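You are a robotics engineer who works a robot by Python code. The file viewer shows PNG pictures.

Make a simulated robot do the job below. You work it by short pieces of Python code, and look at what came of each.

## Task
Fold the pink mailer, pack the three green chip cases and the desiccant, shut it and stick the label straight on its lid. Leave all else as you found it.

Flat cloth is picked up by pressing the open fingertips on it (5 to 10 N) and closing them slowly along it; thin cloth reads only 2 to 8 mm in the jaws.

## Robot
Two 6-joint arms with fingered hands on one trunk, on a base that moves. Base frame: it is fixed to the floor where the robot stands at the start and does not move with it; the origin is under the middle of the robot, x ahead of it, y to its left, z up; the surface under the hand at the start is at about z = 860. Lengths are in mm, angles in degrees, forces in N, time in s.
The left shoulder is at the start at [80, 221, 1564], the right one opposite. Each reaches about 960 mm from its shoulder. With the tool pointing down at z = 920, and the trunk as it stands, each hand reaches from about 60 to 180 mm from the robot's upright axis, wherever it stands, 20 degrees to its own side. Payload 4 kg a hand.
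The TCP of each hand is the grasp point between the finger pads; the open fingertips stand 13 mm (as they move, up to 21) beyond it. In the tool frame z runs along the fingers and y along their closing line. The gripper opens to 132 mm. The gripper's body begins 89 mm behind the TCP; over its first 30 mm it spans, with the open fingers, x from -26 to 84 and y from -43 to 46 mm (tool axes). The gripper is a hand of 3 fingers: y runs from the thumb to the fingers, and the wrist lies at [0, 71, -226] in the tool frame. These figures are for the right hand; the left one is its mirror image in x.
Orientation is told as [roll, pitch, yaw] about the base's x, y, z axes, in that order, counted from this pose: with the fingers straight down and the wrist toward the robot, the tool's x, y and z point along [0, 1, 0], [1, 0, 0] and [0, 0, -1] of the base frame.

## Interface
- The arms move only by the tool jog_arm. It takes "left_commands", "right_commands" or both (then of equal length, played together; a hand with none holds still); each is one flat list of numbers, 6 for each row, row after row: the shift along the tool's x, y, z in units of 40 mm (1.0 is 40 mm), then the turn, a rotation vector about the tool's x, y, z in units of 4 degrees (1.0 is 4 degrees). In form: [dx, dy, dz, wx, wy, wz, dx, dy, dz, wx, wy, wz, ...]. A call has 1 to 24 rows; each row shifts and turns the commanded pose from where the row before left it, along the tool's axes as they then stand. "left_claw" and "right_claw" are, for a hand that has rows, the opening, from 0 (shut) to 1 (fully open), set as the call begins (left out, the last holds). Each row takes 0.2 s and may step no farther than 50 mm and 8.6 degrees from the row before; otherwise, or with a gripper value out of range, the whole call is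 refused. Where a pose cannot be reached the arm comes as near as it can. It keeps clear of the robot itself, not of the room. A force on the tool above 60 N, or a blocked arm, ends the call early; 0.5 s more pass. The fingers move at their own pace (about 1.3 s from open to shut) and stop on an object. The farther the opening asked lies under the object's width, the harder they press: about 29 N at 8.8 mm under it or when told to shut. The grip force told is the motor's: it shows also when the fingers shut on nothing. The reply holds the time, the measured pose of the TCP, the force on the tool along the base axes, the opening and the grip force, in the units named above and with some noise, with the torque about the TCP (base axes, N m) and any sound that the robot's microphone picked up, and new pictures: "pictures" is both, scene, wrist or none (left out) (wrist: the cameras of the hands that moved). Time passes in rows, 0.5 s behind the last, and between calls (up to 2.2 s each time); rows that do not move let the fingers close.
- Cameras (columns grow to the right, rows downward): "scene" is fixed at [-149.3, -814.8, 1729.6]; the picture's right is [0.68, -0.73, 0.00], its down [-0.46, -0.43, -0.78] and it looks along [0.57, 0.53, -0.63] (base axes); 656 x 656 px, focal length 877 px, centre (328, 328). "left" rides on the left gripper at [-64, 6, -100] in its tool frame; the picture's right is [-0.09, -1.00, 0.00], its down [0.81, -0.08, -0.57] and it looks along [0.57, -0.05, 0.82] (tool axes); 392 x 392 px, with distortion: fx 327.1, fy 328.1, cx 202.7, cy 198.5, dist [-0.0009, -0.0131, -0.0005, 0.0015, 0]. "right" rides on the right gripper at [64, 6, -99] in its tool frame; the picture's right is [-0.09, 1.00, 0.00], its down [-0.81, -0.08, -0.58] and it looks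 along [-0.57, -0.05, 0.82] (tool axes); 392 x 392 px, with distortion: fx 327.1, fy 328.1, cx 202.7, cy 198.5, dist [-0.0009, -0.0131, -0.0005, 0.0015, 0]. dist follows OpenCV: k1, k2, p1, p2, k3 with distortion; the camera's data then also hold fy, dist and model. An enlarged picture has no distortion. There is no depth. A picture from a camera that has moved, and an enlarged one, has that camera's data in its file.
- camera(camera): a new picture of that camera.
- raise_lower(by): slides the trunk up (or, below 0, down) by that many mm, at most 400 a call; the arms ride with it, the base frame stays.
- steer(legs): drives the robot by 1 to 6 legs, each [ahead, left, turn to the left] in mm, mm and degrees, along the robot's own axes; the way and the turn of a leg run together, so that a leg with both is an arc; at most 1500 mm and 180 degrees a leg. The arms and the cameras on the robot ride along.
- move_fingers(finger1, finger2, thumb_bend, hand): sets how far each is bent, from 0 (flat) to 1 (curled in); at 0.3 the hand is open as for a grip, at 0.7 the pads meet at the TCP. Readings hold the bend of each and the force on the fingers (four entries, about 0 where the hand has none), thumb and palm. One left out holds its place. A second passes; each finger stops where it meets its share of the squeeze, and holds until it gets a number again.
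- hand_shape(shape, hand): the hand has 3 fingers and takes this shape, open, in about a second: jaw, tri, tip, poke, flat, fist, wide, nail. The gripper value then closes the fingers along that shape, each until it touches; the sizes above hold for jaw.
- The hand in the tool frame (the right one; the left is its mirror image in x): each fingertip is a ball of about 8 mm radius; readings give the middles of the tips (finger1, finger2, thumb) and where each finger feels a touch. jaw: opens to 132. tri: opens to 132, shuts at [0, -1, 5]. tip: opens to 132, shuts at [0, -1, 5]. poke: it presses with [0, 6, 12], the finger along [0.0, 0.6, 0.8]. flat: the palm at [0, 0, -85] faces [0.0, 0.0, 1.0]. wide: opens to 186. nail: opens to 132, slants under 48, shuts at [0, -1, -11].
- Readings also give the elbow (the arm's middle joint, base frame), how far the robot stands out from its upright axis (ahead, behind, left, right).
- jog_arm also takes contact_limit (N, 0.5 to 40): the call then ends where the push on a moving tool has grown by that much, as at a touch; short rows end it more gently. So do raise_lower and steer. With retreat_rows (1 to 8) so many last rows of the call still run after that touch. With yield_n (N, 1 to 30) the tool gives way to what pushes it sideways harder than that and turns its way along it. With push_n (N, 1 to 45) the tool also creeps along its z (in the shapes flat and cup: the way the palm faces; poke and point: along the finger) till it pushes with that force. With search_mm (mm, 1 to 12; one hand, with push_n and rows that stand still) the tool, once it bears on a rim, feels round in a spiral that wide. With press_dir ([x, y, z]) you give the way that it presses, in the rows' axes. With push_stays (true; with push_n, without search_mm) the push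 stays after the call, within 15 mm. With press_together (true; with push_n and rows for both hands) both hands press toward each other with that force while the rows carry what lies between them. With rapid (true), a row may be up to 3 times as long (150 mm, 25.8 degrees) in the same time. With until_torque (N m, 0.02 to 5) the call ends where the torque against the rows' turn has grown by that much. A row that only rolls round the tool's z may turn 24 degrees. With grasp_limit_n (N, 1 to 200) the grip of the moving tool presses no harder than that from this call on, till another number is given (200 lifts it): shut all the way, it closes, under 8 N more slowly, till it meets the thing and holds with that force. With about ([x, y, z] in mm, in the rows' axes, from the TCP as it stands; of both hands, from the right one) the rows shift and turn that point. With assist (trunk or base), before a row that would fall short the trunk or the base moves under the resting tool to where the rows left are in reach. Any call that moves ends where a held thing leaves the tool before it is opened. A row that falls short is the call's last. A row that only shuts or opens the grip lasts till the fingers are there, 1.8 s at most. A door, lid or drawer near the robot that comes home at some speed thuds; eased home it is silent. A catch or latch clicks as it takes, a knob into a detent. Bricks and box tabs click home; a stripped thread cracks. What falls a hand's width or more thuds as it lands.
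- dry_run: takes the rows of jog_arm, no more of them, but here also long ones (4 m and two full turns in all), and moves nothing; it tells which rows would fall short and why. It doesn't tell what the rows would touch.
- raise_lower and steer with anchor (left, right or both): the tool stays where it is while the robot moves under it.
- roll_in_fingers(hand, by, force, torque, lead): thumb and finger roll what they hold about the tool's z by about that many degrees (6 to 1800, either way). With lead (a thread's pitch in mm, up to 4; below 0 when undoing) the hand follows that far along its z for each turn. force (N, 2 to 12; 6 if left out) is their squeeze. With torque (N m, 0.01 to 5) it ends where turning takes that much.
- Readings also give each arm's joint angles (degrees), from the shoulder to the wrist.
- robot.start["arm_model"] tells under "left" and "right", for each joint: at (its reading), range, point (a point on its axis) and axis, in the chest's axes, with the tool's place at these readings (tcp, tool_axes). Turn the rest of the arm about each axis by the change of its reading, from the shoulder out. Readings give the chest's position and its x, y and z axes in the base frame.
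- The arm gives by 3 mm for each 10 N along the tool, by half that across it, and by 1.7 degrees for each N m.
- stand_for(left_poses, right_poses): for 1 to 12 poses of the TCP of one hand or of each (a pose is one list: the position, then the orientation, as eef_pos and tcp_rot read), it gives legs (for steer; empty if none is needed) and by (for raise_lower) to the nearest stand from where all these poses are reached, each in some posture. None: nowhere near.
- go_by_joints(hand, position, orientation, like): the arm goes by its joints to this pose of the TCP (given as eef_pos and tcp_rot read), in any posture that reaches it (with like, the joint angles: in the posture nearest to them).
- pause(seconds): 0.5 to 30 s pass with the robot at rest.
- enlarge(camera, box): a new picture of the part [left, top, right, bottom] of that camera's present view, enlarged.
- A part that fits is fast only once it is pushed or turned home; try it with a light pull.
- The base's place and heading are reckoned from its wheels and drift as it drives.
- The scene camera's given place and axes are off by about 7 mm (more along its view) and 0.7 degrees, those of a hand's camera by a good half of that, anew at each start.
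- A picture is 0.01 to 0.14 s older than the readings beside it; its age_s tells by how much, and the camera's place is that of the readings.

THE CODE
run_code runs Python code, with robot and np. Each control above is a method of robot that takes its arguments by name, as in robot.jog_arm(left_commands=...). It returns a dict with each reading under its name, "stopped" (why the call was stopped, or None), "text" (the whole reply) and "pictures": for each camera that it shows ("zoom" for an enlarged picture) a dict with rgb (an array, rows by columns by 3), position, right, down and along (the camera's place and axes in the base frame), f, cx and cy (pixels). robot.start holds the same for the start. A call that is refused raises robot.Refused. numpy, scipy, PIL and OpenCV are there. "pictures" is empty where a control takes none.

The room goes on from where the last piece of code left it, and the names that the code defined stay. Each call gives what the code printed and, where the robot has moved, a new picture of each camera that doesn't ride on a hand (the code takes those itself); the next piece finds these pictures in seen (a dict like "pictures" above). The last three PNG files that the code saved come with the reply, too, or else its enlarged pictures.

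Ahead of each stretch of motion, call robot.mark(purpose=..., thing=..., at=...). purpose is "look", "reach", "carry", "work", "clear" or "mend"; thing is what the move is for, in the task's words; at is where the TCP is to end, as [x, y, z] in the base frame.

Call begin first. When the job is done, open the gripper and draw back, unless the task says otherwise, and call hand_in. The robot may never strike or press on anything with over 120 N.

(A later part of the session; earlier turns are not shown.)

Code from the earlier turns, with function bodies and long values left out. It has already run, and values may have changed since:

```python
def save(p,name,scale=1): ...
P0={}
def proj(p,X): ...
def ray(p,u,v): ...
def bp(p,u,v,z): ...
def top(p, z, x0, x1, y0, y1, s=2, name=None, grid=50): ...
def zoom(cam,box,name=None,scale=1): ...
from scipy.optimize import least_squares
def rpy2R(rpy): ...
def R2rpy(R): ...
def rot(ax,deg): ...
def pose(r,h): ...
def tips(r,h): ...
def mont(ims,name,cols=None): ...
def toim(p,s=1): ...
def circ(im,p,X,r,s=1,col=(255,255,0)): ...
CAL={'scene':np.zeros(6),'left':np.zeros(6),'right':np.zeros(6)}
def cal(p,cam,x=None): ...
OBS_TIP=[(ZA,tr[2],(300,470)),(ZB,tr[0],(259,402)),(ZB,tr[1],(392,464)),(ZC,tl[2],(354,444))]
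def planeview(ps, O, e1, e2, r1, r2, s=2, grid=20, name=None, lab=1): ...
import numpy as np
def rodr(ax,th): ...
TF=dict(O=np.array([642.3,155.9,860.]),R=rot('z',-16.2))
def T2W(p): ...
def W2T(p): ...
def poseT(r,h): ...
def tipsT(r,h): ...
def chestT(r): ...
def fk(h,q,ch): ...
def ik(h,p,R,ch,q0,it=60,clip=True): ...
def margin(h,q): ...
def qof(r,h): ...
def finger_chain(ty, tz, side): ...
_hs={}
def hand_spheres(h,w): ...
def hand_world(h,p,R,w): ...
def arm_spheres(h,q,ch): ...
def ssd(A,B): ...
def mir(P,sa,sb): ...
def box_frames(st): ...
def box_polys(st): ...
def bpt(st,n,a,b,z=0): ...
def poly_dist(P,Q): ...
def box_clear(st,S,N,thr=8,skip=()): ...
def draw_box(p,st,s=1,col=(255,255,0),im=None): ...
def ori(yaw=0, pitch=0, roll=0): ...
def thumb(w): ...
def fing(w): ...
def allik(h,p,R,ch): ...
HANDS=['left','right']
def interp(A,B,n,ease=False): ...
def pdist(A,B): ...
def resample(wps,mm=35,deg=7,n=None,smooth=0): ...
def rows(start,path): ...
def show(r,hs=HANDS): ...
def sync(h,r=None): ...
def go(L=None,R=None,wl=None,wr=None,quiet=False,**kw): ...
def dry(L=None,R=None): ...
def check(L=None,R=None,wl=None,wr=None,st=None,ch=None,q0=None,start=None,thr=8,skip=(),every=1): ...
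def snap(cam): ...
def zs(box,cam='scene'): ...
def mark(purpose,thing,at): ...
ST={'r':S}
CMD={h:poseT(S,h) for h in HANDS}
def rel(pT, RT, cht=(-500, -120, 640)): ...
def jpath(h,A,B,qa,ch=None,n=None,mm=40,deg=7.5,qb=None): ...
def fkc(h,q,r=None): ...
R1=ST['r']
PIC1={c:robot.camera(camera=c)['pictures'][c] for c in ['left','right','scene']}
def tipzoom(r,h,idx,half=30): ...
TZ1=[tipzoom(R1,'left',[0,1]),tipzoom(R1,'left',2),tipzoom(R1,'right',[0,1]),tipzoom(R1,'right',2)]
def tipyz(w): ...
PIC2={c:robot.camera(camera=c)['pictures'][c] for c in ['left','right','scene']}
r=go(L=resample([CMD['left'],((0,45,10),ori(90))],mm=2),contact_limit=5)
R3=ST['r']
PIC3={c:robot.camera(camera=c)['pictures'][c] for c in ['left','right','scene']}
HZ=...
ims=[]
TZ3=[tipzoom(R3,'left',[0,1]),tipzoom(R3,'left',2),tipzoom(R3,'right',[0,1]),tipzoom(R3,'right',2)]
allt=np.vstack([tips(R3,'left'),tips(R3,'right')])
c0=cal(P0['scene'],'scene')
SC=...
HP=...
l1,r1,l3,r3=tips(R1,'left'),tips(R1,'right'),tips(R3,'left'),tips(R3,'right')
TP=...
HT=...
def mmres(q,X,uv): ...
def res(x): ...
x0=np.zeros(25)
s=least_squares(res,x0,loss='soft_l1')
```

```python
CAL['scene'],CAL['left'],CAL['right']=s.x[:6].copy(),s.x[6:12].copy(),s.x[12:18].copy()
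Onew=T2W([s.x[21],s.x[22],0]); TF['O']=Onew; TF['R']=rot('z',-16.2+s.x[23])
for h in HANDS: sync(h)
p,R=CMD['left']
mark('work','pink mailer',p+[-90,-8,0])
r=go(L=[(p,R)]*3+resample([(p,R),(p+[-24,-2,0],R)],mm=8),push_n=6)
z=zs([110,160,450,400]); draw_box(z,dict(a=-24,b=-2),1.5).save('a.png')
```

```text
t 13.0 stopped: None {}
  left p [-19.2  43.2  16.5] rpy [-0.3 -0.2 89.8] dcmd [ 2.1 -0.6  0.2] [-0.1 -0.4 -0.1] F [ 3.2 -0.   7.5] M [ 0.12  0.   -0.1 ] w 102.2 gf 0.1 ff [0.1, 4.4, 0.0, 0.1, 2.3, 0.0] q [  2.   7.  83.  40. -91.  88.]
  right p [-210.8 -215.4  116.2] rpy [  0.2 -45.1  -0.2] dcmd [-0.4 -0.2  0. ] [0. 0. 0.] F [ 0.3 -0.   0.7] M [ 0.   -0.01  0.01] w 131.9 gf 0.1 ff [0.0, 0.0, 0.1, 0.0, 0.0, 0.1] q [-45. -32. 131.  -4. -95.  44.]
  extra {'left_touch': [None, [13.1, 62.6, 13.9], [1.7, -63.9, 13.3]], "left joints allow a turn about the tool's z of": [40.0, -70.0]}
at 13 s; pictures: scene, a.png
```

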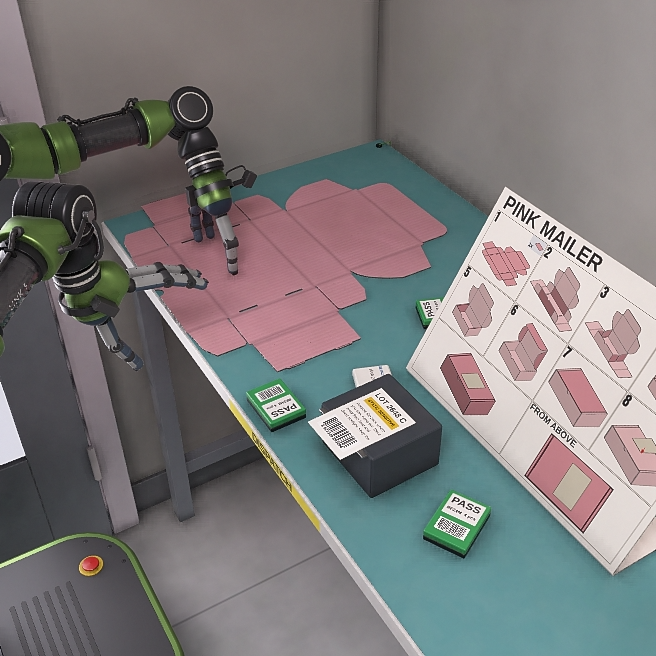

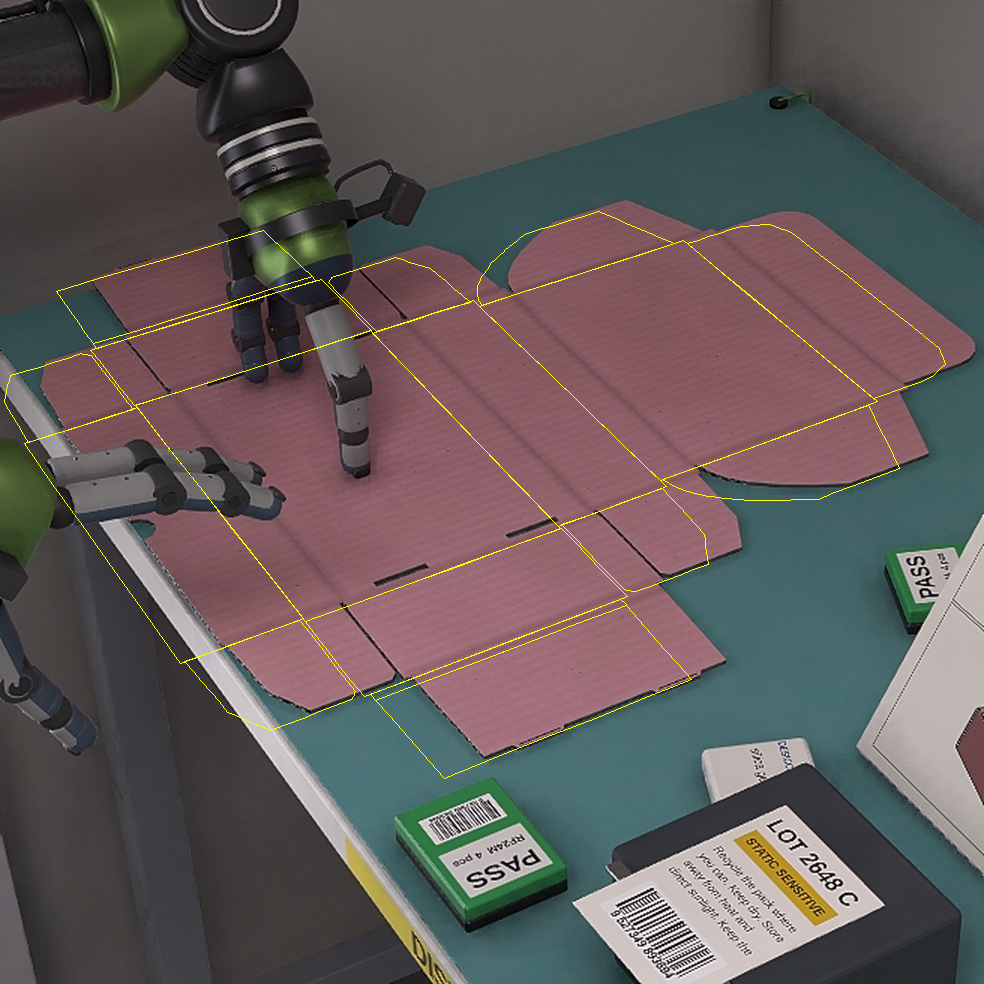

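```python
sync('left'); p,R=CMD['left']; R=ori(90)
mark('mend','pink mailer',(-40,26,16))
r=go(L=[((-18,40,21),R),((-15,34,23),R),((-12,29,22),R),((-12,28,19),R)],wl=132)
p=np.array([-12,28,19.])
r=go(L=[(p,R)]*4+resample([(p,R),(p+[-24,-2,0],R)],mm=8),push_n=6)
print(r['left_fingertips'])
z=zs([110,160,450,400]); draw_box(z,dict(a=-24,b=-2),1.5).save('a.png')
```

```text
t 14.2 stopped: None {}
  left p [-13.4  29.3  15.3] rpy [ 0.2  0.2 89.7] dcmd [-1.4  1.3 -3.7] [-0.2  0.2 -0.3] F [ 0.2 -0.5 -0.2] M [-0.06  0.02 -0.02] w 131.8 gf 0.0 ff [0.1, 0.0, 0.0, 0.0, 0.0, 0.0] q [  0.   8.  82.  40. -90.  90.]
  right p [-210.9 -215.4  116.3] rpy [  0.2 -45.3  -0.2] dcmd [-0.5 -0.2  0.1] [-0.  -0.2  0. ] F [ 0.6 -0.3 -0.3] M [ 0.03  0.02 -0.02] w 131.9 gf 0.1 ff [0.1, 0.0, 0.1, 0.0, 0.0, 0.1] q [-45. -32. 131.  -4. -95.  44.]
  extra {"left joints allow a turn about the tool's z of": [50.0, -70.0]}
t 16.4 stopped: None {}
  left p [-35.4  27.2  14.7] rpy [-0.5 -0.1 89.6] dcmd [ 0.6  1.2 -4.3] [ 0.1 -0.5 -0.4] F [3.8 0.9 5.4] M [ 0.13 -0.06 -0.11] w 131.1 gf 0.0 ff [1.6, 2.0, 0.0, 0.0, 1.8, 0.0] q [ -0.   4.  86.  40. -90.  90.]
  right p [-210.7 -215.6  116.1] rpy [  0.2 -45.1  -0.3] dcmd [-0.2 -0.4 -0.1] [-0.   0.  -0.1] F [ 0.5 -0.3 -0.2] M [-0.01  0.02  0.03] w 131.9 gf 0.0 ff [0.1, 0.0, 0.0, 0.1, 0.0, 0.1] q [-45. -32. 131.  -4. -95.  44.]
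  extra {'left_touch': [[-11.0, 74.8, 12.2], [11.8, 74.0, 11.1], [0.0, -75.0, 11.1]], "left joints allow a turn about the tool's z of": [50.0, -70.0]}
[[-11.5, 75.6, 6.3], [11.2, 74.5, 4.8], [0.0, -74.1, 4.5]]
at 16 s; pictures: scene, a.png
```

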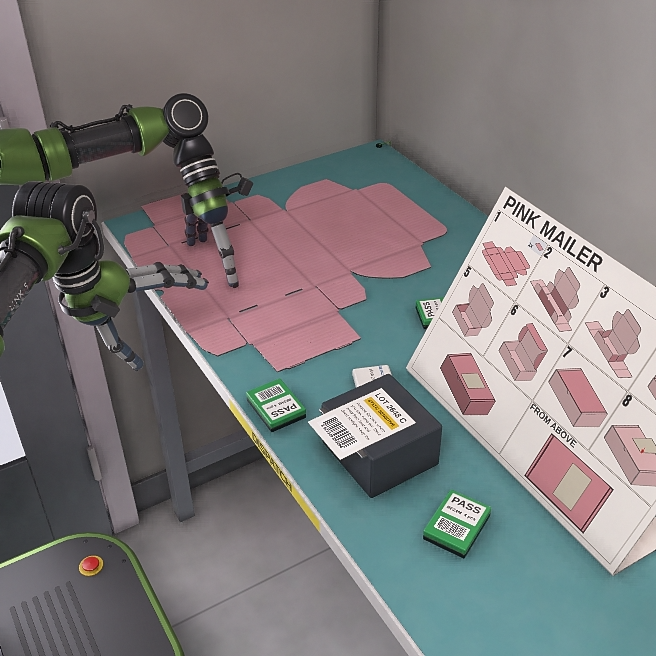

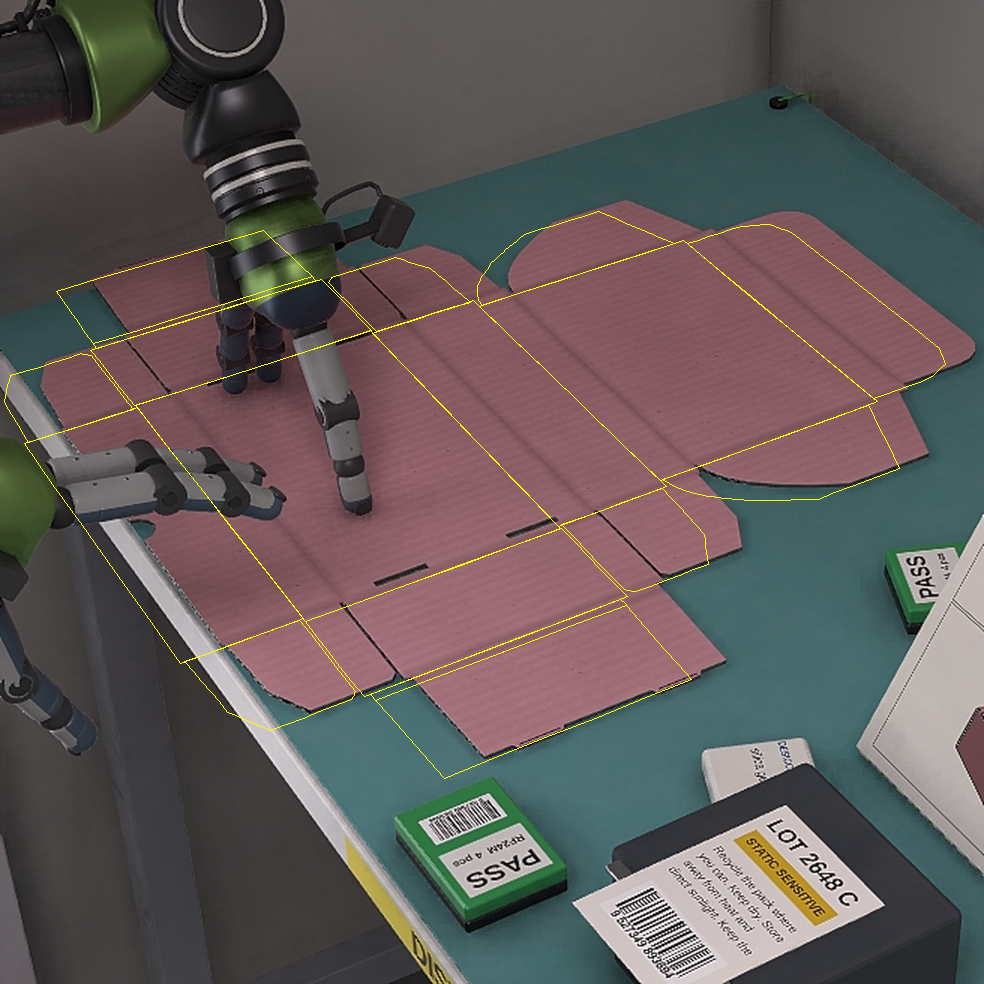

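```python
def at(local,world,R): return (np.asarray(world,float)-R@np.asarray(local,float),R)
sync('right'); sync('left')
RLh=ori(90,-25,-3); LF2=np.array([12,74,5.])
RRh=rot('z',60)@ori(0,-30)
Lg=at(LF2,(164,162,20),RLh); Rg=at(thumb(60),(92,-235,22),RRh)
p,R=CMD['left']
PL=resample([CMD['left'],(p+[5,2,18],R),(Lg[0]+[-40,-10,12],RLh),Lg],n=12,smooth=8)
PR=resample([CMD['right'],(Rg[0]+[-50,0,25],RRh),Rg],n=12,smooth=8)
q=check(PL,PR,132,60,st={}); dry(PL,PR)
DL=[at(LF2,(164-s,162,8.3),RLh) for s in np.linspace(0,116,5)]; DR=[at(thumb(60),(92-s,-235,10),RRh) for s in np.linspace(0,116,5)]
check(DL,DR,132,60,q0=q)
for uv in [(275,1050),(355,1020),(0,1170),(228,1068)]: print(W2T(bp(cal(P0['scene'],'scene'),uv[0]/2,uv[1]/2,0)).round())
```

```text
0 | l [-27  30  31] q[  0   6  86  40 -91  91] | r [-184 -215  112] q[-36 -28 128  -2 -97  30] 
 1 | l [-9 36 34] q[  1   7  86  40 -90  89] | r [-158 -214  107] q[ -30  -24  125   -2 -100   17] 
 2 | l [ 9 41 36] q[  2   8  84  41 -88  86] | r [-132 -213  102] q[ -25  -20  122   -2 -102    7] 
 3 | l [28 47 37] q[  3   9  82  41 -86  83] | r [-105 -212   98] q[ -21  -15  118   -2 -104   -3] 
 4 | l [46 52 39] q[  4  11  81  42 -84  81] | r [ -79 -212   93] q[ -18  -10  113   -2 -105  -12] 
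 5 | l [64 58 40] q[  4  12  79  43 -82  78] | r [ -52 -211   89] q[ -16   -5  108   -3 -106  -21] 
 6 | l [82 63 42] q[  5  13  76  44 -80  75] | r [ -26 -210   84] q[ -14    0  102   -4 -106  -29] 
 7 | l [101  69  43] q[  6  15  74  45 -78  72] | r [   0 -209   80] q[ -12    5   96   -5 -106  -36] 
 8 | l [119  74  44] q[  7  17  71  47 -76  68] | r [  27 -209   75] q[ -11   10   89   -6 -105  -43] 
 9 | l [137  80  44] q[  7  19  67  48 -73  65] | r [  53 -208   70] q[ -11   16   80   -8 -103  -50] 
10 | l [155  84  39] q[  7  22  61  49 -72  63] | r [  81 -208   58] q[-10  21  71  -8 -99 -51] 
11 | l [173  89  33] q[  8  26  53  50 -70  60] | r [ 108 -208   45] q[-10  26  61  -8 -94 -51] 
every row is in reach
left fingertips at the last pose, as now bent (base frame): [[861.0, 265.0, 884.0], [840.0, 269.0, 874.0], [810.0, 123.0, 888.0]]
right fingertips at the last pose, as now bent (base frame): [[726.0, -18.0, 938.0], [743.0, -35.0, 939.0], [642.0, -116.0, 865.0]]
 0 | l [173  89  22] q[  8  27  50  50 -68  58] tab0 | r [ 108 -208   33] q[-10  27  58  -8 -91 -50] tab2 
 1 | l [144  89  22] q[  8  21  60  49 -71  61] tab0 | r [  79 -208   33] q[-10  21  67  -8 -94 -50] tab2 
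 2 | l [115  89  22] q[  9  16  68  49 -73  62] tab0 | r [  50 -208   33] q[-11  16  74  -8 -97 -50] tab2 
 3 | l [86 89 22] q[  9  11  74  48 -74  63] tab0 | r [  21 -208   33] q[-11  11  81  -8 -99 -50] tab2 
 4 | l [57 89 22] q[ 10   6  80  48 -76  64] tab0 | r [  -8 -208   33] q[ -12    7   86   -8 -100  -49] tab2 
[-220.  277. -860.]
[-117.  268. -860.]
[-556.  279. -860.]
[-279.  281. -860.]
at 16 s; pictures: scene
```

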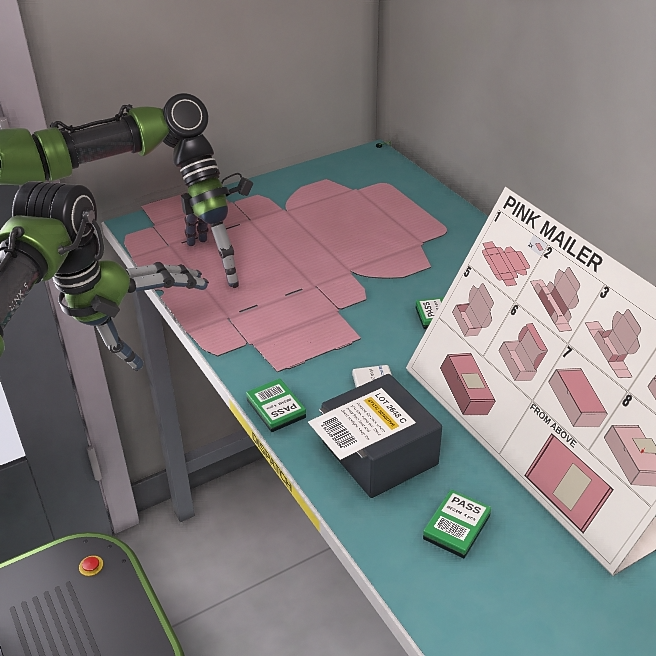

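```python
mark('reach','pink mailer',Lg[0])
r=go(PL,PR,wr=60)
for h in HANDS: print(h,tipsT(r,h).round(1).tolist(),r[h+'_fingertips'])
mont([draw_box(snap(h),{},2) for h in HANDS],'a.png')
```

```text
t 19.4 stopped: None {}
  left p [166.6  89.5  27.2] rpy [-24.1   3.2  90.3] dcmd [-6.2  0.9 -6.3] [-0.2  0.9  0.3] F [-0.1 -0.8 -0.1] M [-0.02  0.    0.02] w 131.1 gf 0.0 ff [0.0, 0.0, 0.1, 0.0, 0.0, 0.1] q [  8.  25.  56.  49. -71.  61.]
  right p [ 109.1 -207.4   44.3] rpy [  0.  -30.1  60. ] dcmd [ 1.4  0.3 -0.5] [ 0.1 -0.   0. ] F [-0.5 -0.2 -0.1] M [-0.04 -0.02  0.02] w 60.2 gf 0.1 ff [0.1, 0.0, 0.0, 0.1, 0.0, 0.1] q [-10.  25.  63.  -8. -94. -51.]
  extra {"left joints allow a turn about the tool's z of": [260.0, -70.0], "right joints allow a turn about the tool's z of": [230.0, -110.0]}
left [[179.2, 163.3, 23.6], [157.4, 162.7, 13.1], [168.9, 15.3, 27.2]] [[-12.1, 73.8, 4.8], [12.1, 73.9, 5.5], [0.0, -74.1, 4.5]]
right [[116.4, -171.3, 59.2], [137.1, -182.8, 59.3], [93.2, -234.9, 21.8]] [[11.7, 37.6, 4.6], [-12.0, 38.0, 4.7], [0.1, -38.8, 3.5]]
at 19 s; pictures: scene, a.png
```

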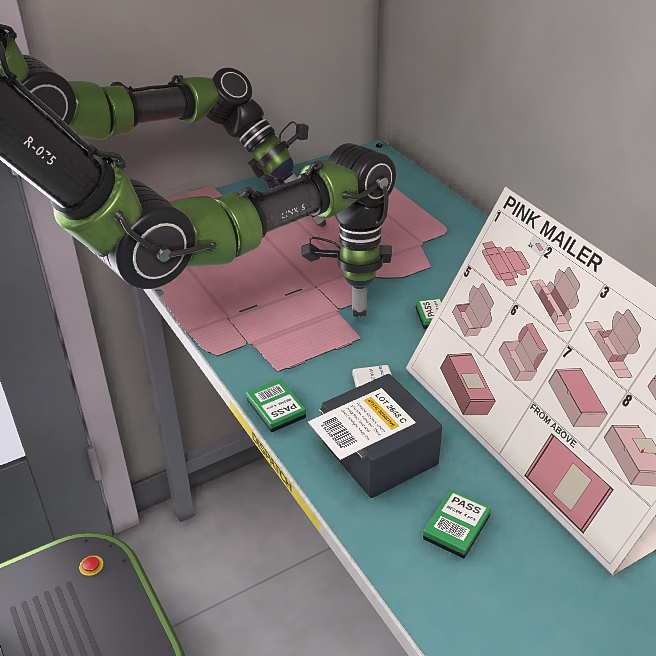

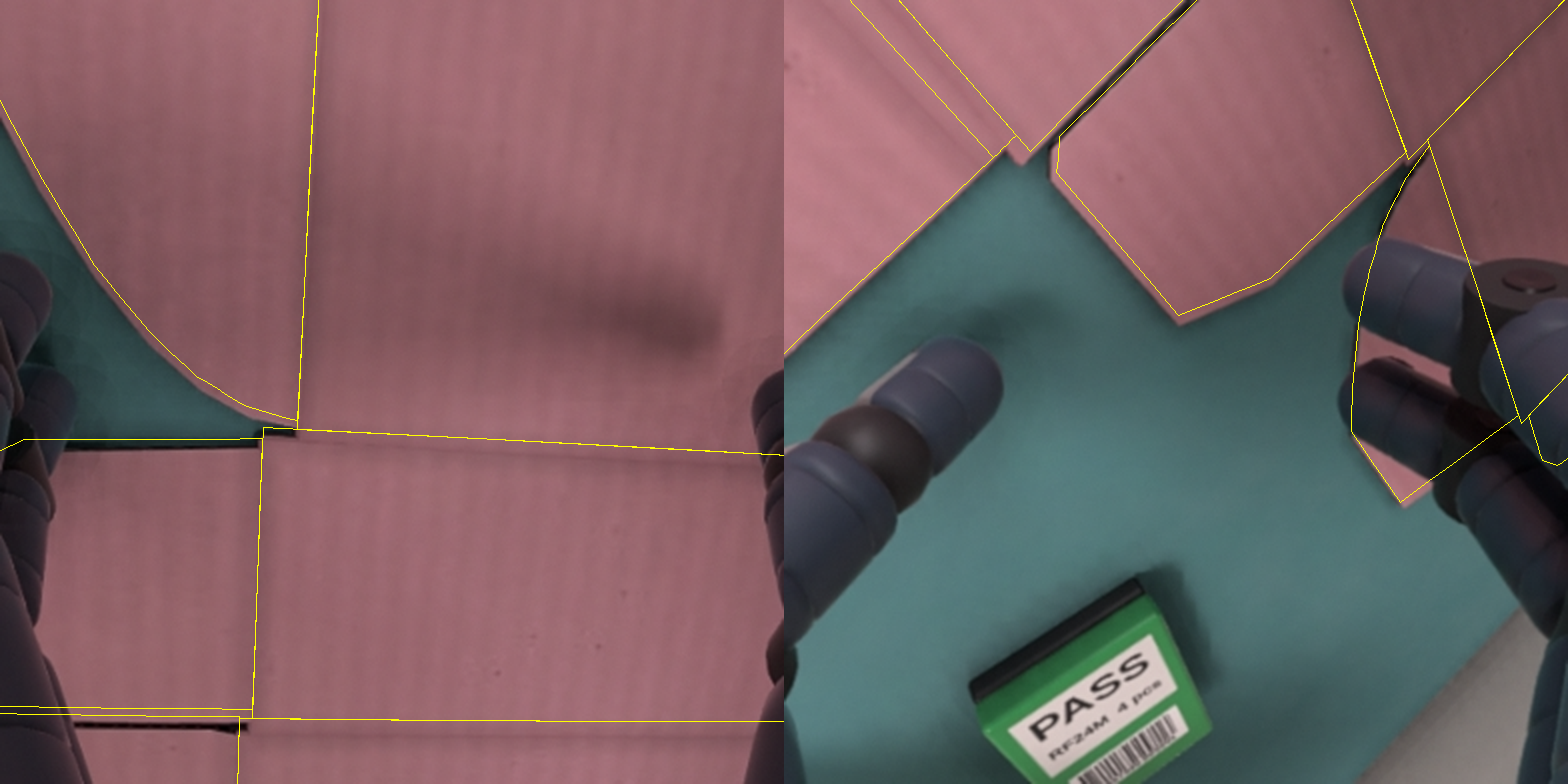

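```python
for h in HANDS: sync(h)
(pl,Rl),(pr,Rr_)=CMD['left'],CMD['right']
pr2=pr+[-8,-2,-7]
PL=[(pl+[-2,0,0],Rl)]*4+resample([(pl+[-2,0,0],Rl),(pl+[-113,-6,0],Rl)],n=11)
PR=[(pr2,Rr_)]*4+resample([(pr2,Rr_),(pr2+[-111,-6,0],Rr_)],n=11)
mark('work','pink mailer',PL[-1][0])
r=go(PL,PR,push_n=2)
for h in HANDS: print(h,tipsT(r,h).round(1).tolist())
BX=dict(a=-105,b=-4,yaw=0)
mont([draw_box(snap(h),BX,2) for h in HANDS],'a.png')
draw_box(zs([40,160,400,440]),BX,1.5).save('b.png')
```

```text
t 23.1 stopped: None {}
  left p [67.8 82.8 18.2] rpy [-25.    1.4  89.2] dcmd [14.2 -0.7 -9. ] [ 1.8 -0.9 -1.1] F [ 7.1  0.6 14.9] M [ 1.17  0.   -0.58] w 131.5 gf 0.1 ff [0.1, 16.4, 0.0, 0.0, 0.0, 0.1] q [  8.   7.  79.  47. -75.  64.]
  right p [  -3.1 -210.2   31.8] rpy [ -0.7 -30.1  60.6] dcmd [ 6.8  5.2 -5.5] [-0.3 -0.5  0.2] F [ 7.3  1.4 13.9] M [-0.31 -0.03  0.14] w 55.9 gf 0.1 ff [0.0, 0.1, 0.1, 0.1, 14.0, 0.0] q [-12.   6.  87.  -8. -99. -49.]
  extra {'left_touch': [None, [15.4, 79.5, 7.0], None], 'right_touch': [None, None, [3.8, -37.9, 11.6]], "left joints allow a turn about the tool's z of": [260.0, -70.0], "right joints allow a turn about the tool's z of": [230.0, -110.0]}
left [[81.8, 156.4, 17.2], [59.7, 158.7, 7.2], [68.7, 8.6, 15.9]]
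right [[3.9, -174.1, 46.6], [24.7, -185.5, 46.9], [-17.2, -234.5, 10.7]]
at 23 s; pictures: scene, a.png, b.png
```

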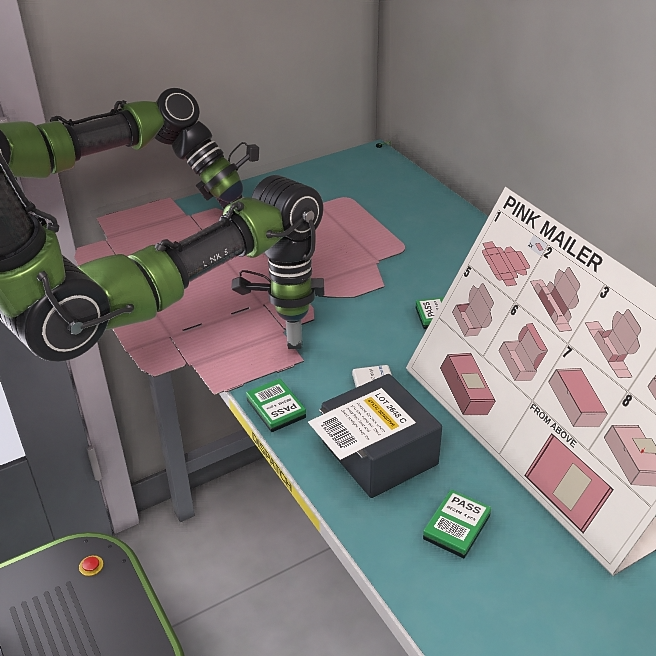

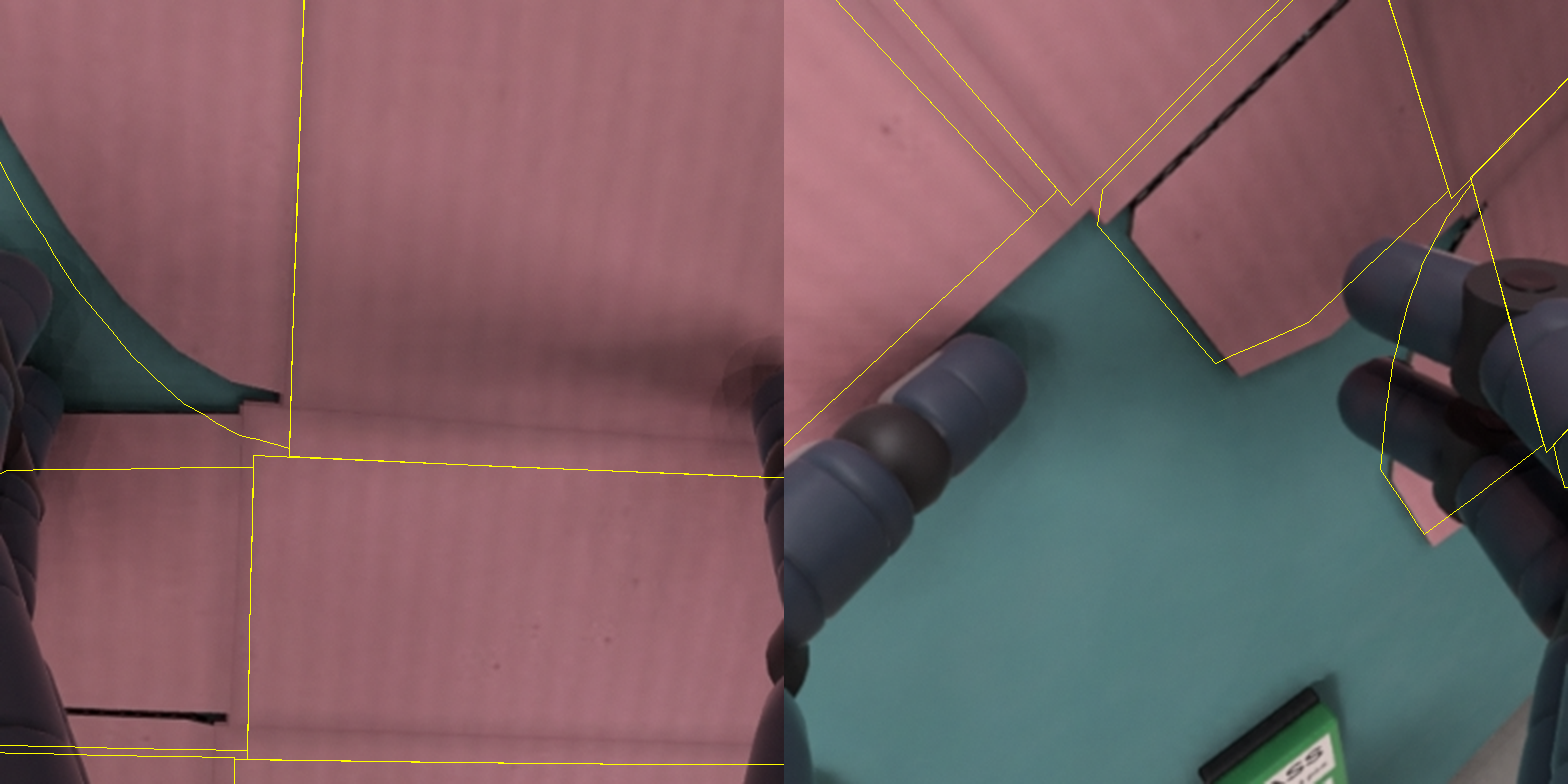

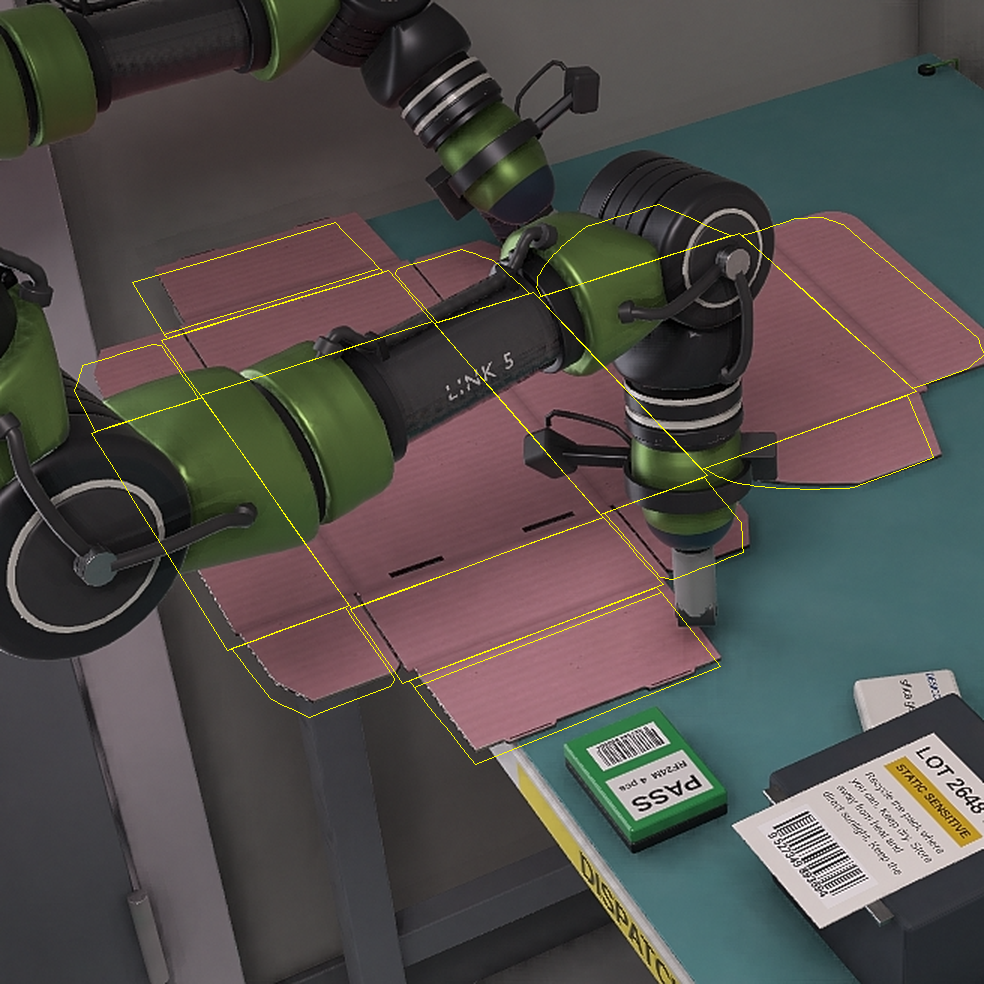

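```python
src=r'''
def fitbox(st,obs,free,z=1.3,prior=None):
    # obs: (pic,scale,panel,(a,b),(u,v))
    def mk(x): s=dict(st); s.update({k:float(v) for k,v in zip(free,x)}); return s
    def res(x):
        s=mk(x); Fr=box_frames(s); r=[]
        for p,sc,n,ab,uv in obs:
            X=T2W(Fr[n][0]@np.array([ab[0],ab[1],ab[2] if len(ab)>2 else z])+Fr[n][1]); r+=list(mmres(p,X,np.array(uv)/sc))
        for k,v in zip(free,x): r.append((v-st.get(k,0))/200)
        return np.array(r)
    so=least_squares(res,[st.get(k,0) for k in free],loss='soft_l1'); s=mk(so.x)
    print({k:round(s[k],1) for k in free},'res',res(so.x)[:-len(free)].round(1)); return s
'''
open('lib4.py','w').write(src); exec(src)
z=zs([40,160,400,440]); pl_,pr_=snap('left'),snap('right')
BX=fitbox(BX,[(z,1.5,'iR',(-73.7,-276),(478,748)),(z,1.5,'iR',(73.7,-276),(720,657)),(z,1.5,'iL',(-73.7,276),(160,275)),(z,1.5,'iL',(73.7,276),(357,212)),(z,1.5,'wR',(278.5,-177),(938,455)),
 (pl_,2,'B',(152.6,120.5),(243,402)),(pl_,2,'base',(81.3,120.5),(227,718)),(pr_,2,'eBR',(134,-196),(1240-784,377)),(pr_,2,'wR',(278.5,-177),(1433-784,545))],['a','b','yaw'])
```

```text
{'a': -94.5, 'b': 1.9, 'yaw': -1.3} res [-0.9  1.7  1.8  0.5 -5.5 -4.3 -1.6 -0.1  3.2 -1.2 -0.2 -1.6  0.7 -2.8 -0.4 -1.4 -1.1 -0.7]
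at 23 s; pictures: 084_zoom.png
```

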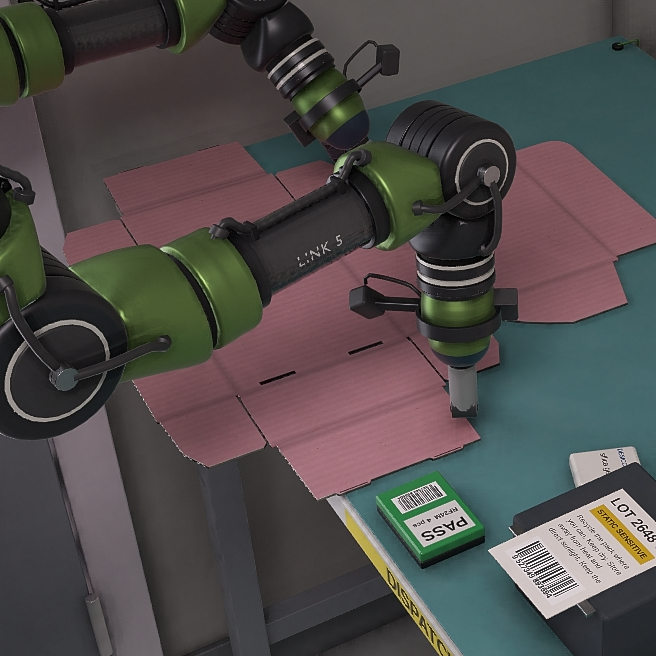

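```python
z1=zs([65,175,205,315]); z2=zs([100,290,260,450])
mont([draw_box(z1,BX,1.3),draw_box(z2,BX,1.3)],'a.png')
```

```text
at 23 s; pictures: a.png
```

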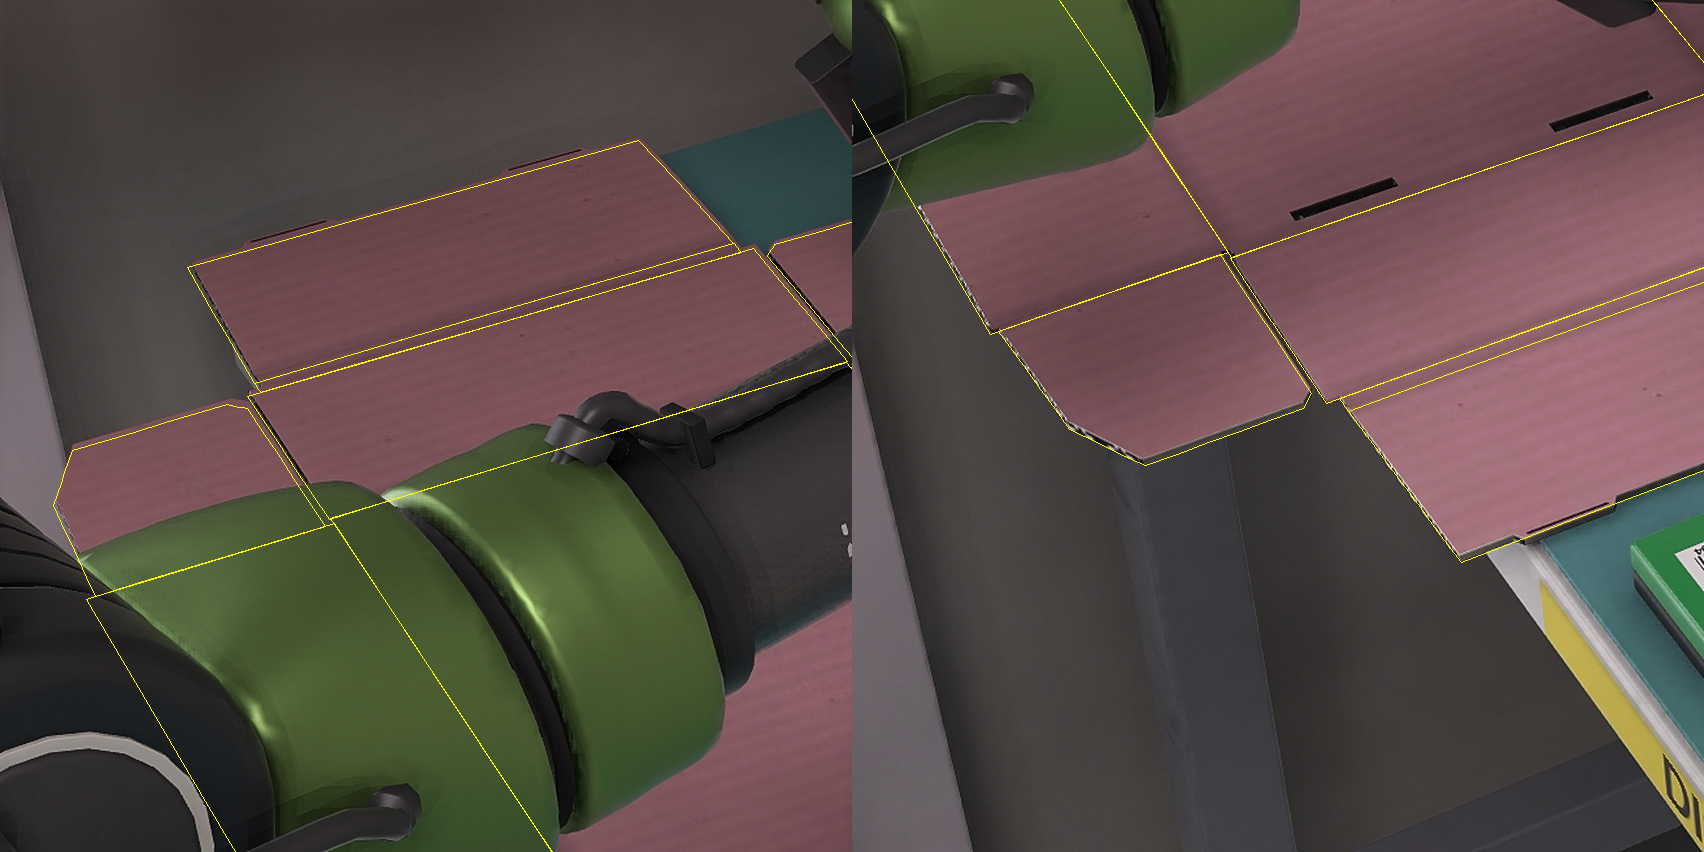

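```python
B1=dict(a=-105,b=2,yaw=0)
RU=rot('z',60)@ori(0,-55)
RH=ori(90,-35,2.6)
Lhold=at(LF2,(-105-15,107,10),RH)
def lidpose(st,th,frac=0.62,ab=(211,-149),w=60):
    s=dict(st); s['B']=th
    return at(thumb(w),bpt(s,'lid',ab[0],ab[1],-10.5),rot('y',-th*frac)@RU)
ths=list(range(5,130,10))
PRs=[lidpose(B1,t) for t in ths]
check([Lhold]*len(ths),PRs,132,60,st=[dict(B1,B=t) for t in ths],thr=15,skip=('base',));
```

```text
0 | l [-113   33   18] q[ -1 -25 106  46 -57  60] tab2 l{oL: (f2tip, 10.7)} | r [ 114 -131   37] q[-10  19  62  12 -69 -53] tab-6 r{wR: (th, -1.8)} 
 1 | l [-113   33   18] q[ -1 -25 106  46 -57  60] tab2 l{oL: (f2tip, 10.7)} | r [ 108 -131   60] q[-11  14  72  11 -67 -53] r{wR: (th, -2.6)} 
 2 | l [-113   33   18] q[ -1 -25 106  46 -57  60] tab2 l{oL: (f2tip, 10.7)} | r [  98 -131   83] q[-12   9  80   9 -65 -53] r{wR: (th, -3.3)} 
 3 | l [-113   33   18] q[ -1 -25 106  46 -57  60] tab2 l{oL: (f2tip, 10.7)} | r [  85 -131  103] q[-12   4  87   8 -61 -52] r{wR: (th, -4.0)} 
 4 | l [-113   33   18] q[ -1 -25 106  46 -57  60] tab2 l{oL: (f2tip, 10.7)} | r [  68 -131  121] q[-13  -1  93   6 -56 -52] r{wR: (th, -4.7)} 
 5 | l [-113   33   18] q[ -1 -25 106  46 -57  60] tab2 l{oL: (f2tip, 10.7)} | r [  48 -131  136] q[-15  -6  98   4 -49 -51] r{wR: (th, -5.4)} 
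 6 | l [-113   33   18] q[ -1 -25 106  46 -57  60] tab2 l{oL: (f2tip, 10.7)} | r [  25 -131  148] q[-16 -11 102   1 -42 -50] r{wR: (th, -6.0)} 
 7 | l [-113   33   18] q[ -1 -25 106  46 -57  60] tab2 l{oL: (f2tip, 10.7)} | r [   1 -131  155] q[-18 -15 104  -3 -34 -46] r{wR: (th, -6.7)} 
 8 | l [-113   33   18] q[ -1 -25 106  46 -57  60] tab2 l{oL: (f2tip, 10.7)} | r [ -24 -131  159] q[-20 -19 104 -11 -24 -39] r{wR: (th, -7.3)} 
 9 | l [-113   33   18] q[ -1 -25 106  46 -57  60] tab2 l{oL: (f2tip, 10.7)} | r [ -50 -131  158] q[-23 -23 103 -32 -15 -19] dq20 r{lid: (f2tip, 11.0), wR: (th, -7.9)} 
10 | l [-113   33   18] q[ -1 -25 106  46 -57  60] tab2 l{oL: (f2tip, 10.7)} | r [ -76 -131  154] q[-26 -25 100 -81 -12  30] dq50 r{lid: (f2tip, 6.8), wR: (th, -8.4)} 
11 | l [-113   33   18] q[ -1 -25 106  46 -57  60] tab2 l{lid: (cam, 1.9), oL: (f2tip, 10.7)} | r [-100 -131  144] q[ -30  -26   95 -121  -19   69] dq40 r{lid: (f2tip, 2.6), wR: (th, -9.0)} 
12 | l [-113   33   18] q[ -1 -25 106  46 -57  60] tab2 l{lid: (cam, -15.1), tuck: (wrist, 4.7), oL: (f2tip, 10.7)} | r [-123 -131  131] q[ -34  -26   88 -136  -30   84] r{lid: (f2tip, -1.7), wR: (th, -9.5)}
at 23 s; pictures: none, as the robot has not moved
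```

```python
RH=ori(90,-55,3.7)
Lhold=at(LF2,(-105+5,107,10),RH)
def lidpose(st,th,ab=(211,-149),w=76):
    s=dict(st); s['B']=th; t=np.clip(th/75,0,1)
    Rrel=rot('z',60+32*t)@ori(0,-55-10*t)
    return at(thumb(w),bpt(s,'lid',ab[0],ab[1],-10.5),rot('y',-th*0.55)@Rrel)
PRs=[lidpose(B1,t) for t in ths]
check([Lhold]*len(ths),PRs,132,76,st=[dict(B1,B=t) for t in ths],thr=15,skip=('base',));
# card and stand, for clearance
sc=cal(P0['scene'],'scene'); pr0=cal(P0['right'],'right'); pr1=cal(PIC1['right'],'right')
def tri(obs):
    A=np.zeros((3,3)); b=np.zeros(3)
    for p,uv in obs:
        o,d=ray(p,*uv); M=np.eye(3)-np.outer(d,d); A+=M; b+=M@o
    X=np.linalg.solve(A,b); return W2T(X).round(1),[np.linalg.norm(mmres(p,X,uv)).round(1) for p,uv in obs]
c_bl=W2T(bp(sc,407,369,860)); c_br=W2T(bp(sc,614,574,860)); print(c_bl,c_br)
o,d=ray(sc,505,187); oT=W2T(o); dT=d@TF['R']; t=(c_bl[1]-oT[1])/dT[1]; print('card top left',oT+t*dT)
```

```text
0 | l [-97  32  18] q[ -2 -28  98  68 -39  25] tab2 l{oL: (f2tip, 10.7)} | r [ 115 -127   44] q[-10  20  62  13 -70 -56] tab-6 r{wR: (th, -3.9)} 
 1 | l [-97  32  18] q[ -2 -28  98  68 -39  25] tab2 l{oL: (f2tip, 10.7)} | r [ 107 -127   67] q[ -9  16  70  14 -69 -61] r{wR: (th, -4.1)} 
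 2 | l [-97  32  18] q[ -2 -28  98  68 -39  25] tab2 l{oL: (f2tip, 10.7)} | r [  95 -127   90] q[ -9  12  77  15 -68 -67] r{wR: (th, -4.0)} 
 3 | l [-97  32  18] q[ -2 -28  98  68 -39  25] tab2 l{oL: (f2tip, 10.7)} | r [  79 -128  110] q[ -8   9  83  17 -66 -74] r{wR: (th, -3.7)} 
 4 | l [-97  32  18] q[ -2 -28  98  68 -39  25] tab2 l{oL: (f2tip, 10.7)} | r [  60 -128  127] q[ -8   5  89  19 -65 -80] r{wR: (th, -3.2)} 
 5 | l [-97  32  18] q[ -2 -28  98  68 -39  25] tab2 l{oL: (f2tip, 10.7)} | r [  39 -129  141] q[ -7   1  95  21 -63 -87] r{wR: (th, -3.0)} 
 6 | l [-97  32  18] q[ -2 -28  98  68 -39  25] tab2 l{oL: (f2tip, 10.7)} | r [  15 -130  151] q[ -7  -2 100  23 -61 -94] r{wR: (th, -2.3)} 
 7 | l [-97  32  18] q[ -2 -28  98  68 -39  25] tab2 l{oL: (f2tip, 10.7)} | r [ -10 -131  158] q[  -6   -6  104   25  -58 -101] r{wR: (th, -1.1)} 
 8 | l [-97  32  18] q[ -2 -28  98  68 -39  25] tab2 l{oL: (f2tip, 10.7)} | r [ -36 -131  161] q[  -7  -12  108   26  -52 -104] r{wR: (th, -1.0)} 
 9 | l [-97  32  18] q[ -2 -28  98  68 -39  25] tab2 l{oL: (f2tip, 10.7)} | r [ -61 -131  159] q[  -8  -17  110   28  -44 -108] r{wR: (th, -0.9)} 
10 | l [-97  32  18] q[ -2 -28  98  68 -39  25] tab2 l{oL: (f2tip, 10.7)} | r [ -86 -131  154] q[  -9  -22  111   32  -35 -115] r{wR: (th, -0.7)} 
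11 | l [-97  32  18] q[ -2 -28  98  68 -39  25] tab2 l{oL: (f2tip, 10.7)} | r [-110 -131  144] q[ -10  -26  110   40  -25 -125] r{wR: (th, -0.6)} 
12 | l [-97  32  18] q[ -2 -28  98  68 -39  25] tab2 l{lid: (cam, -0.4), oL: (f2tip, 10.7)} | r [-133 -131  130] q[ -12  -29  107   60  -16 -147] dq22 r{wR: (th, -0.4)} 
[  94.89 -369.04    0.  ] [  96.79 -789.32   -0.  ]
card top left [ 243.23 -369.04  262.66]
at 23 s; pictures: none, as the robot has not moved
```

```python
for h in HANDS: sync(h)
# the commanded poses lie ahead of and under the measured ones by the arms' give
CMD['left']=(CMD['left'][0]+[-3,0,-4.5],rot('y',-1.2)@rot('x',-1.5)@CMD['left'][1]); CMD['right']=(CMD['right'][0]+[-1.5,0,-4],CMD['right'][1])
(pl,Rl),(pr,Rr_)=CMD['left'],CMD['right']
PL=[(pl+[-1,0,3.2],Rl),(pl+[-7,0,3.5],Rl),(pl+[-12,0,3.5],Rl),(pl+[-12,0,3.5],Rl),(pl+[-10,0,18],Rl)]
PR=[(pr+[0,0,2.8],Rr_),(pr+[-3,0,3],Rr_),(pr+[-5,0,3],Rr_),(pr+[-5,0,3],Rr_),(pr+[0,0,16],Rr_)]
Lg=at(LF2,(-186,100,26),RH); RU=rot('z',60)@ori(0,-55); Rg=at(thumb(76),(-105+189,-186,22),RU)
PL+=resample([PL[-1],(Lg[0]+[30,0,14],RH),Lg],n=9,smooth=8); PR+=resample([PR[-1],Rg],n=9)
check(PL,PR,132,76,st=B1,thr=3,every=2); dry(PL,PR)
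```

```text
0 | l [64 83 17] q[  9   7  78  49 -74  62] tab-5 l{eBL: (f2, 2.5), wL: (f1tip, 2.9)} | r [  -5 -210   31] q[-12   7  86  -8 -99 -49] tab-5 r{iR: (th, -3.1)} 
 2 | l [53 83 17] q[  9   5  80  49 -75  62] tab-5 l{eBL: (f2tip, -6.5)} | r [ -10 -210   31] q[-12   6  87  -8 -99 -49] tab-4 r{iR: (thtip, -6.6)} 
 4 | l [55 83 32] q[  9   5  83  48 -76  64] tab10 | r [  -5 -210   44] q[ -12    7   88   -8 -101  -50] tab9 
 6 | l [ 2 68 36] q[  8  -7  95  49 -70  59] | r [  18 -200   48] q[-10   9  86  -4 -97 -50] tab9 
 8 | l [-51  53  40] q[  6 -19 103  52 -61  51] | r [  40 -190   52] q[ -9  10  83   1 -92 -51] 
10 | l [-105   39   44] q[  2 -29 107  57 -50  41] | r [  62 -180   56] q[ -8  12  79   5 -87 -53] 
12 | l [-158   26   45] q[ -7 -38 108  68 -35  27] | r [  85 -171   60] q[ -7  14  75  10 -82 -54] 
13 | l [-183   25   34] q[ -9 -41 107  74 -32  22] | r [  96 -166   63] q[ -6  15  73  12 -79 -55] 
every row is in reach
left fingertips at the last pose, as now bent (base frame): [[499.0, 295.0, 910.0], [485.0, 302.0, 892.0], [453.0, 154.0, 893.0]]
right fingertips at the last pose, as now bent (base frame): [[695.0, -2.0, 948.0], [712.0, -20.0, 948.0], [672.0, -40.0, 889.0]]
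at 23 s; pictures: scene
```

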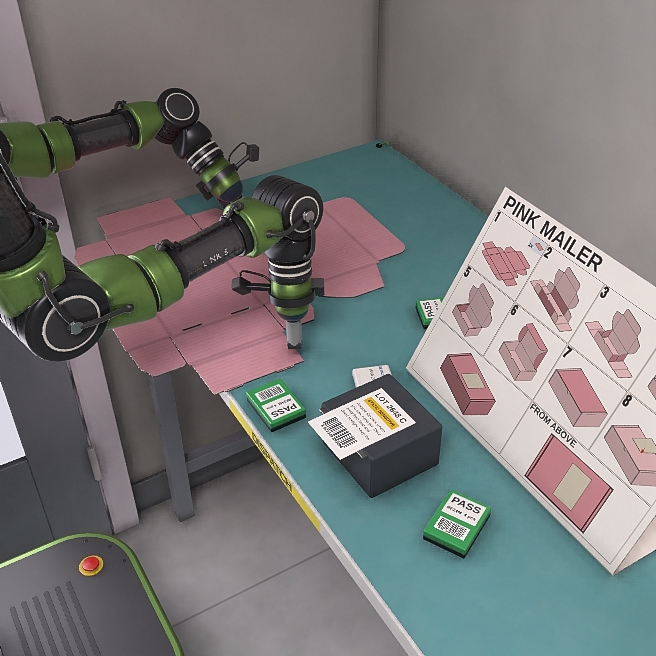

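```python
Rg=at(thumb(76),(-105+189,-186,24),RU); PR=PR[:5]+resample([PR[4],Rg],n=9)
mark('reach','pink mailer',Lg[0])
r=go(PL,PR)
for h in HANDS: print(h,tipsT(r,h).round(1).tolist())
z=zs([40,160,400,440]); draw_box(z,B1,1.5).save('a.png')
pl_,pr_=snap('left'),snap('right'); mont([draw_box(p,B1,2) for p in (pl_,pr_)],'b.png')
```

```text
t 27.1 stopped: None {}
  left p [-185.1   20.2   39.6] rpy [-52.8  -3.1  90.9] dcmd [-1.9 -5.2  5.7] [-0.6  2.2  1.1] F [-0.6  0.   0.6] M [ 0.02  0.01 -0.01] w 131.6 gf 0.1 ff [0.0, 0.0, 0.1, 0.0, 0.1, 0.0] q [-14. -42. 110.  68. -28.  32.]
  right p [  94.6 -165.6   64.2] rpy [  0.8 -55.   59. ] dcmd [-1.1 -0.  -0.3] [ 0.2  0.4 -0.3] F [-0.   0.4 -0.4] M [0.   0.   0.04] w 60.4 gf 0.1 ff [0.1, 0.0, 0.0, 0.1, 0.0, 0.1] q [ -6.  15.  74.  12. -80. -55.]
  extra {"left joints allow a turn about the tool's z of": [310.0, -10.0], "right joints allow a turn about the tool's z of": [240.0, -90.0]}
left [[-175.2, 93.7, 50.3], [-188.7, 94.6, 30.7], [-180.3, -53.6, 32.9]]
right [[97.5, -138.0, 92.5], [118.1, -149.7, 92.5], [84.9, -181.5, 30.1]]
at 27 s; pictures: scene, a.png, b.png
```

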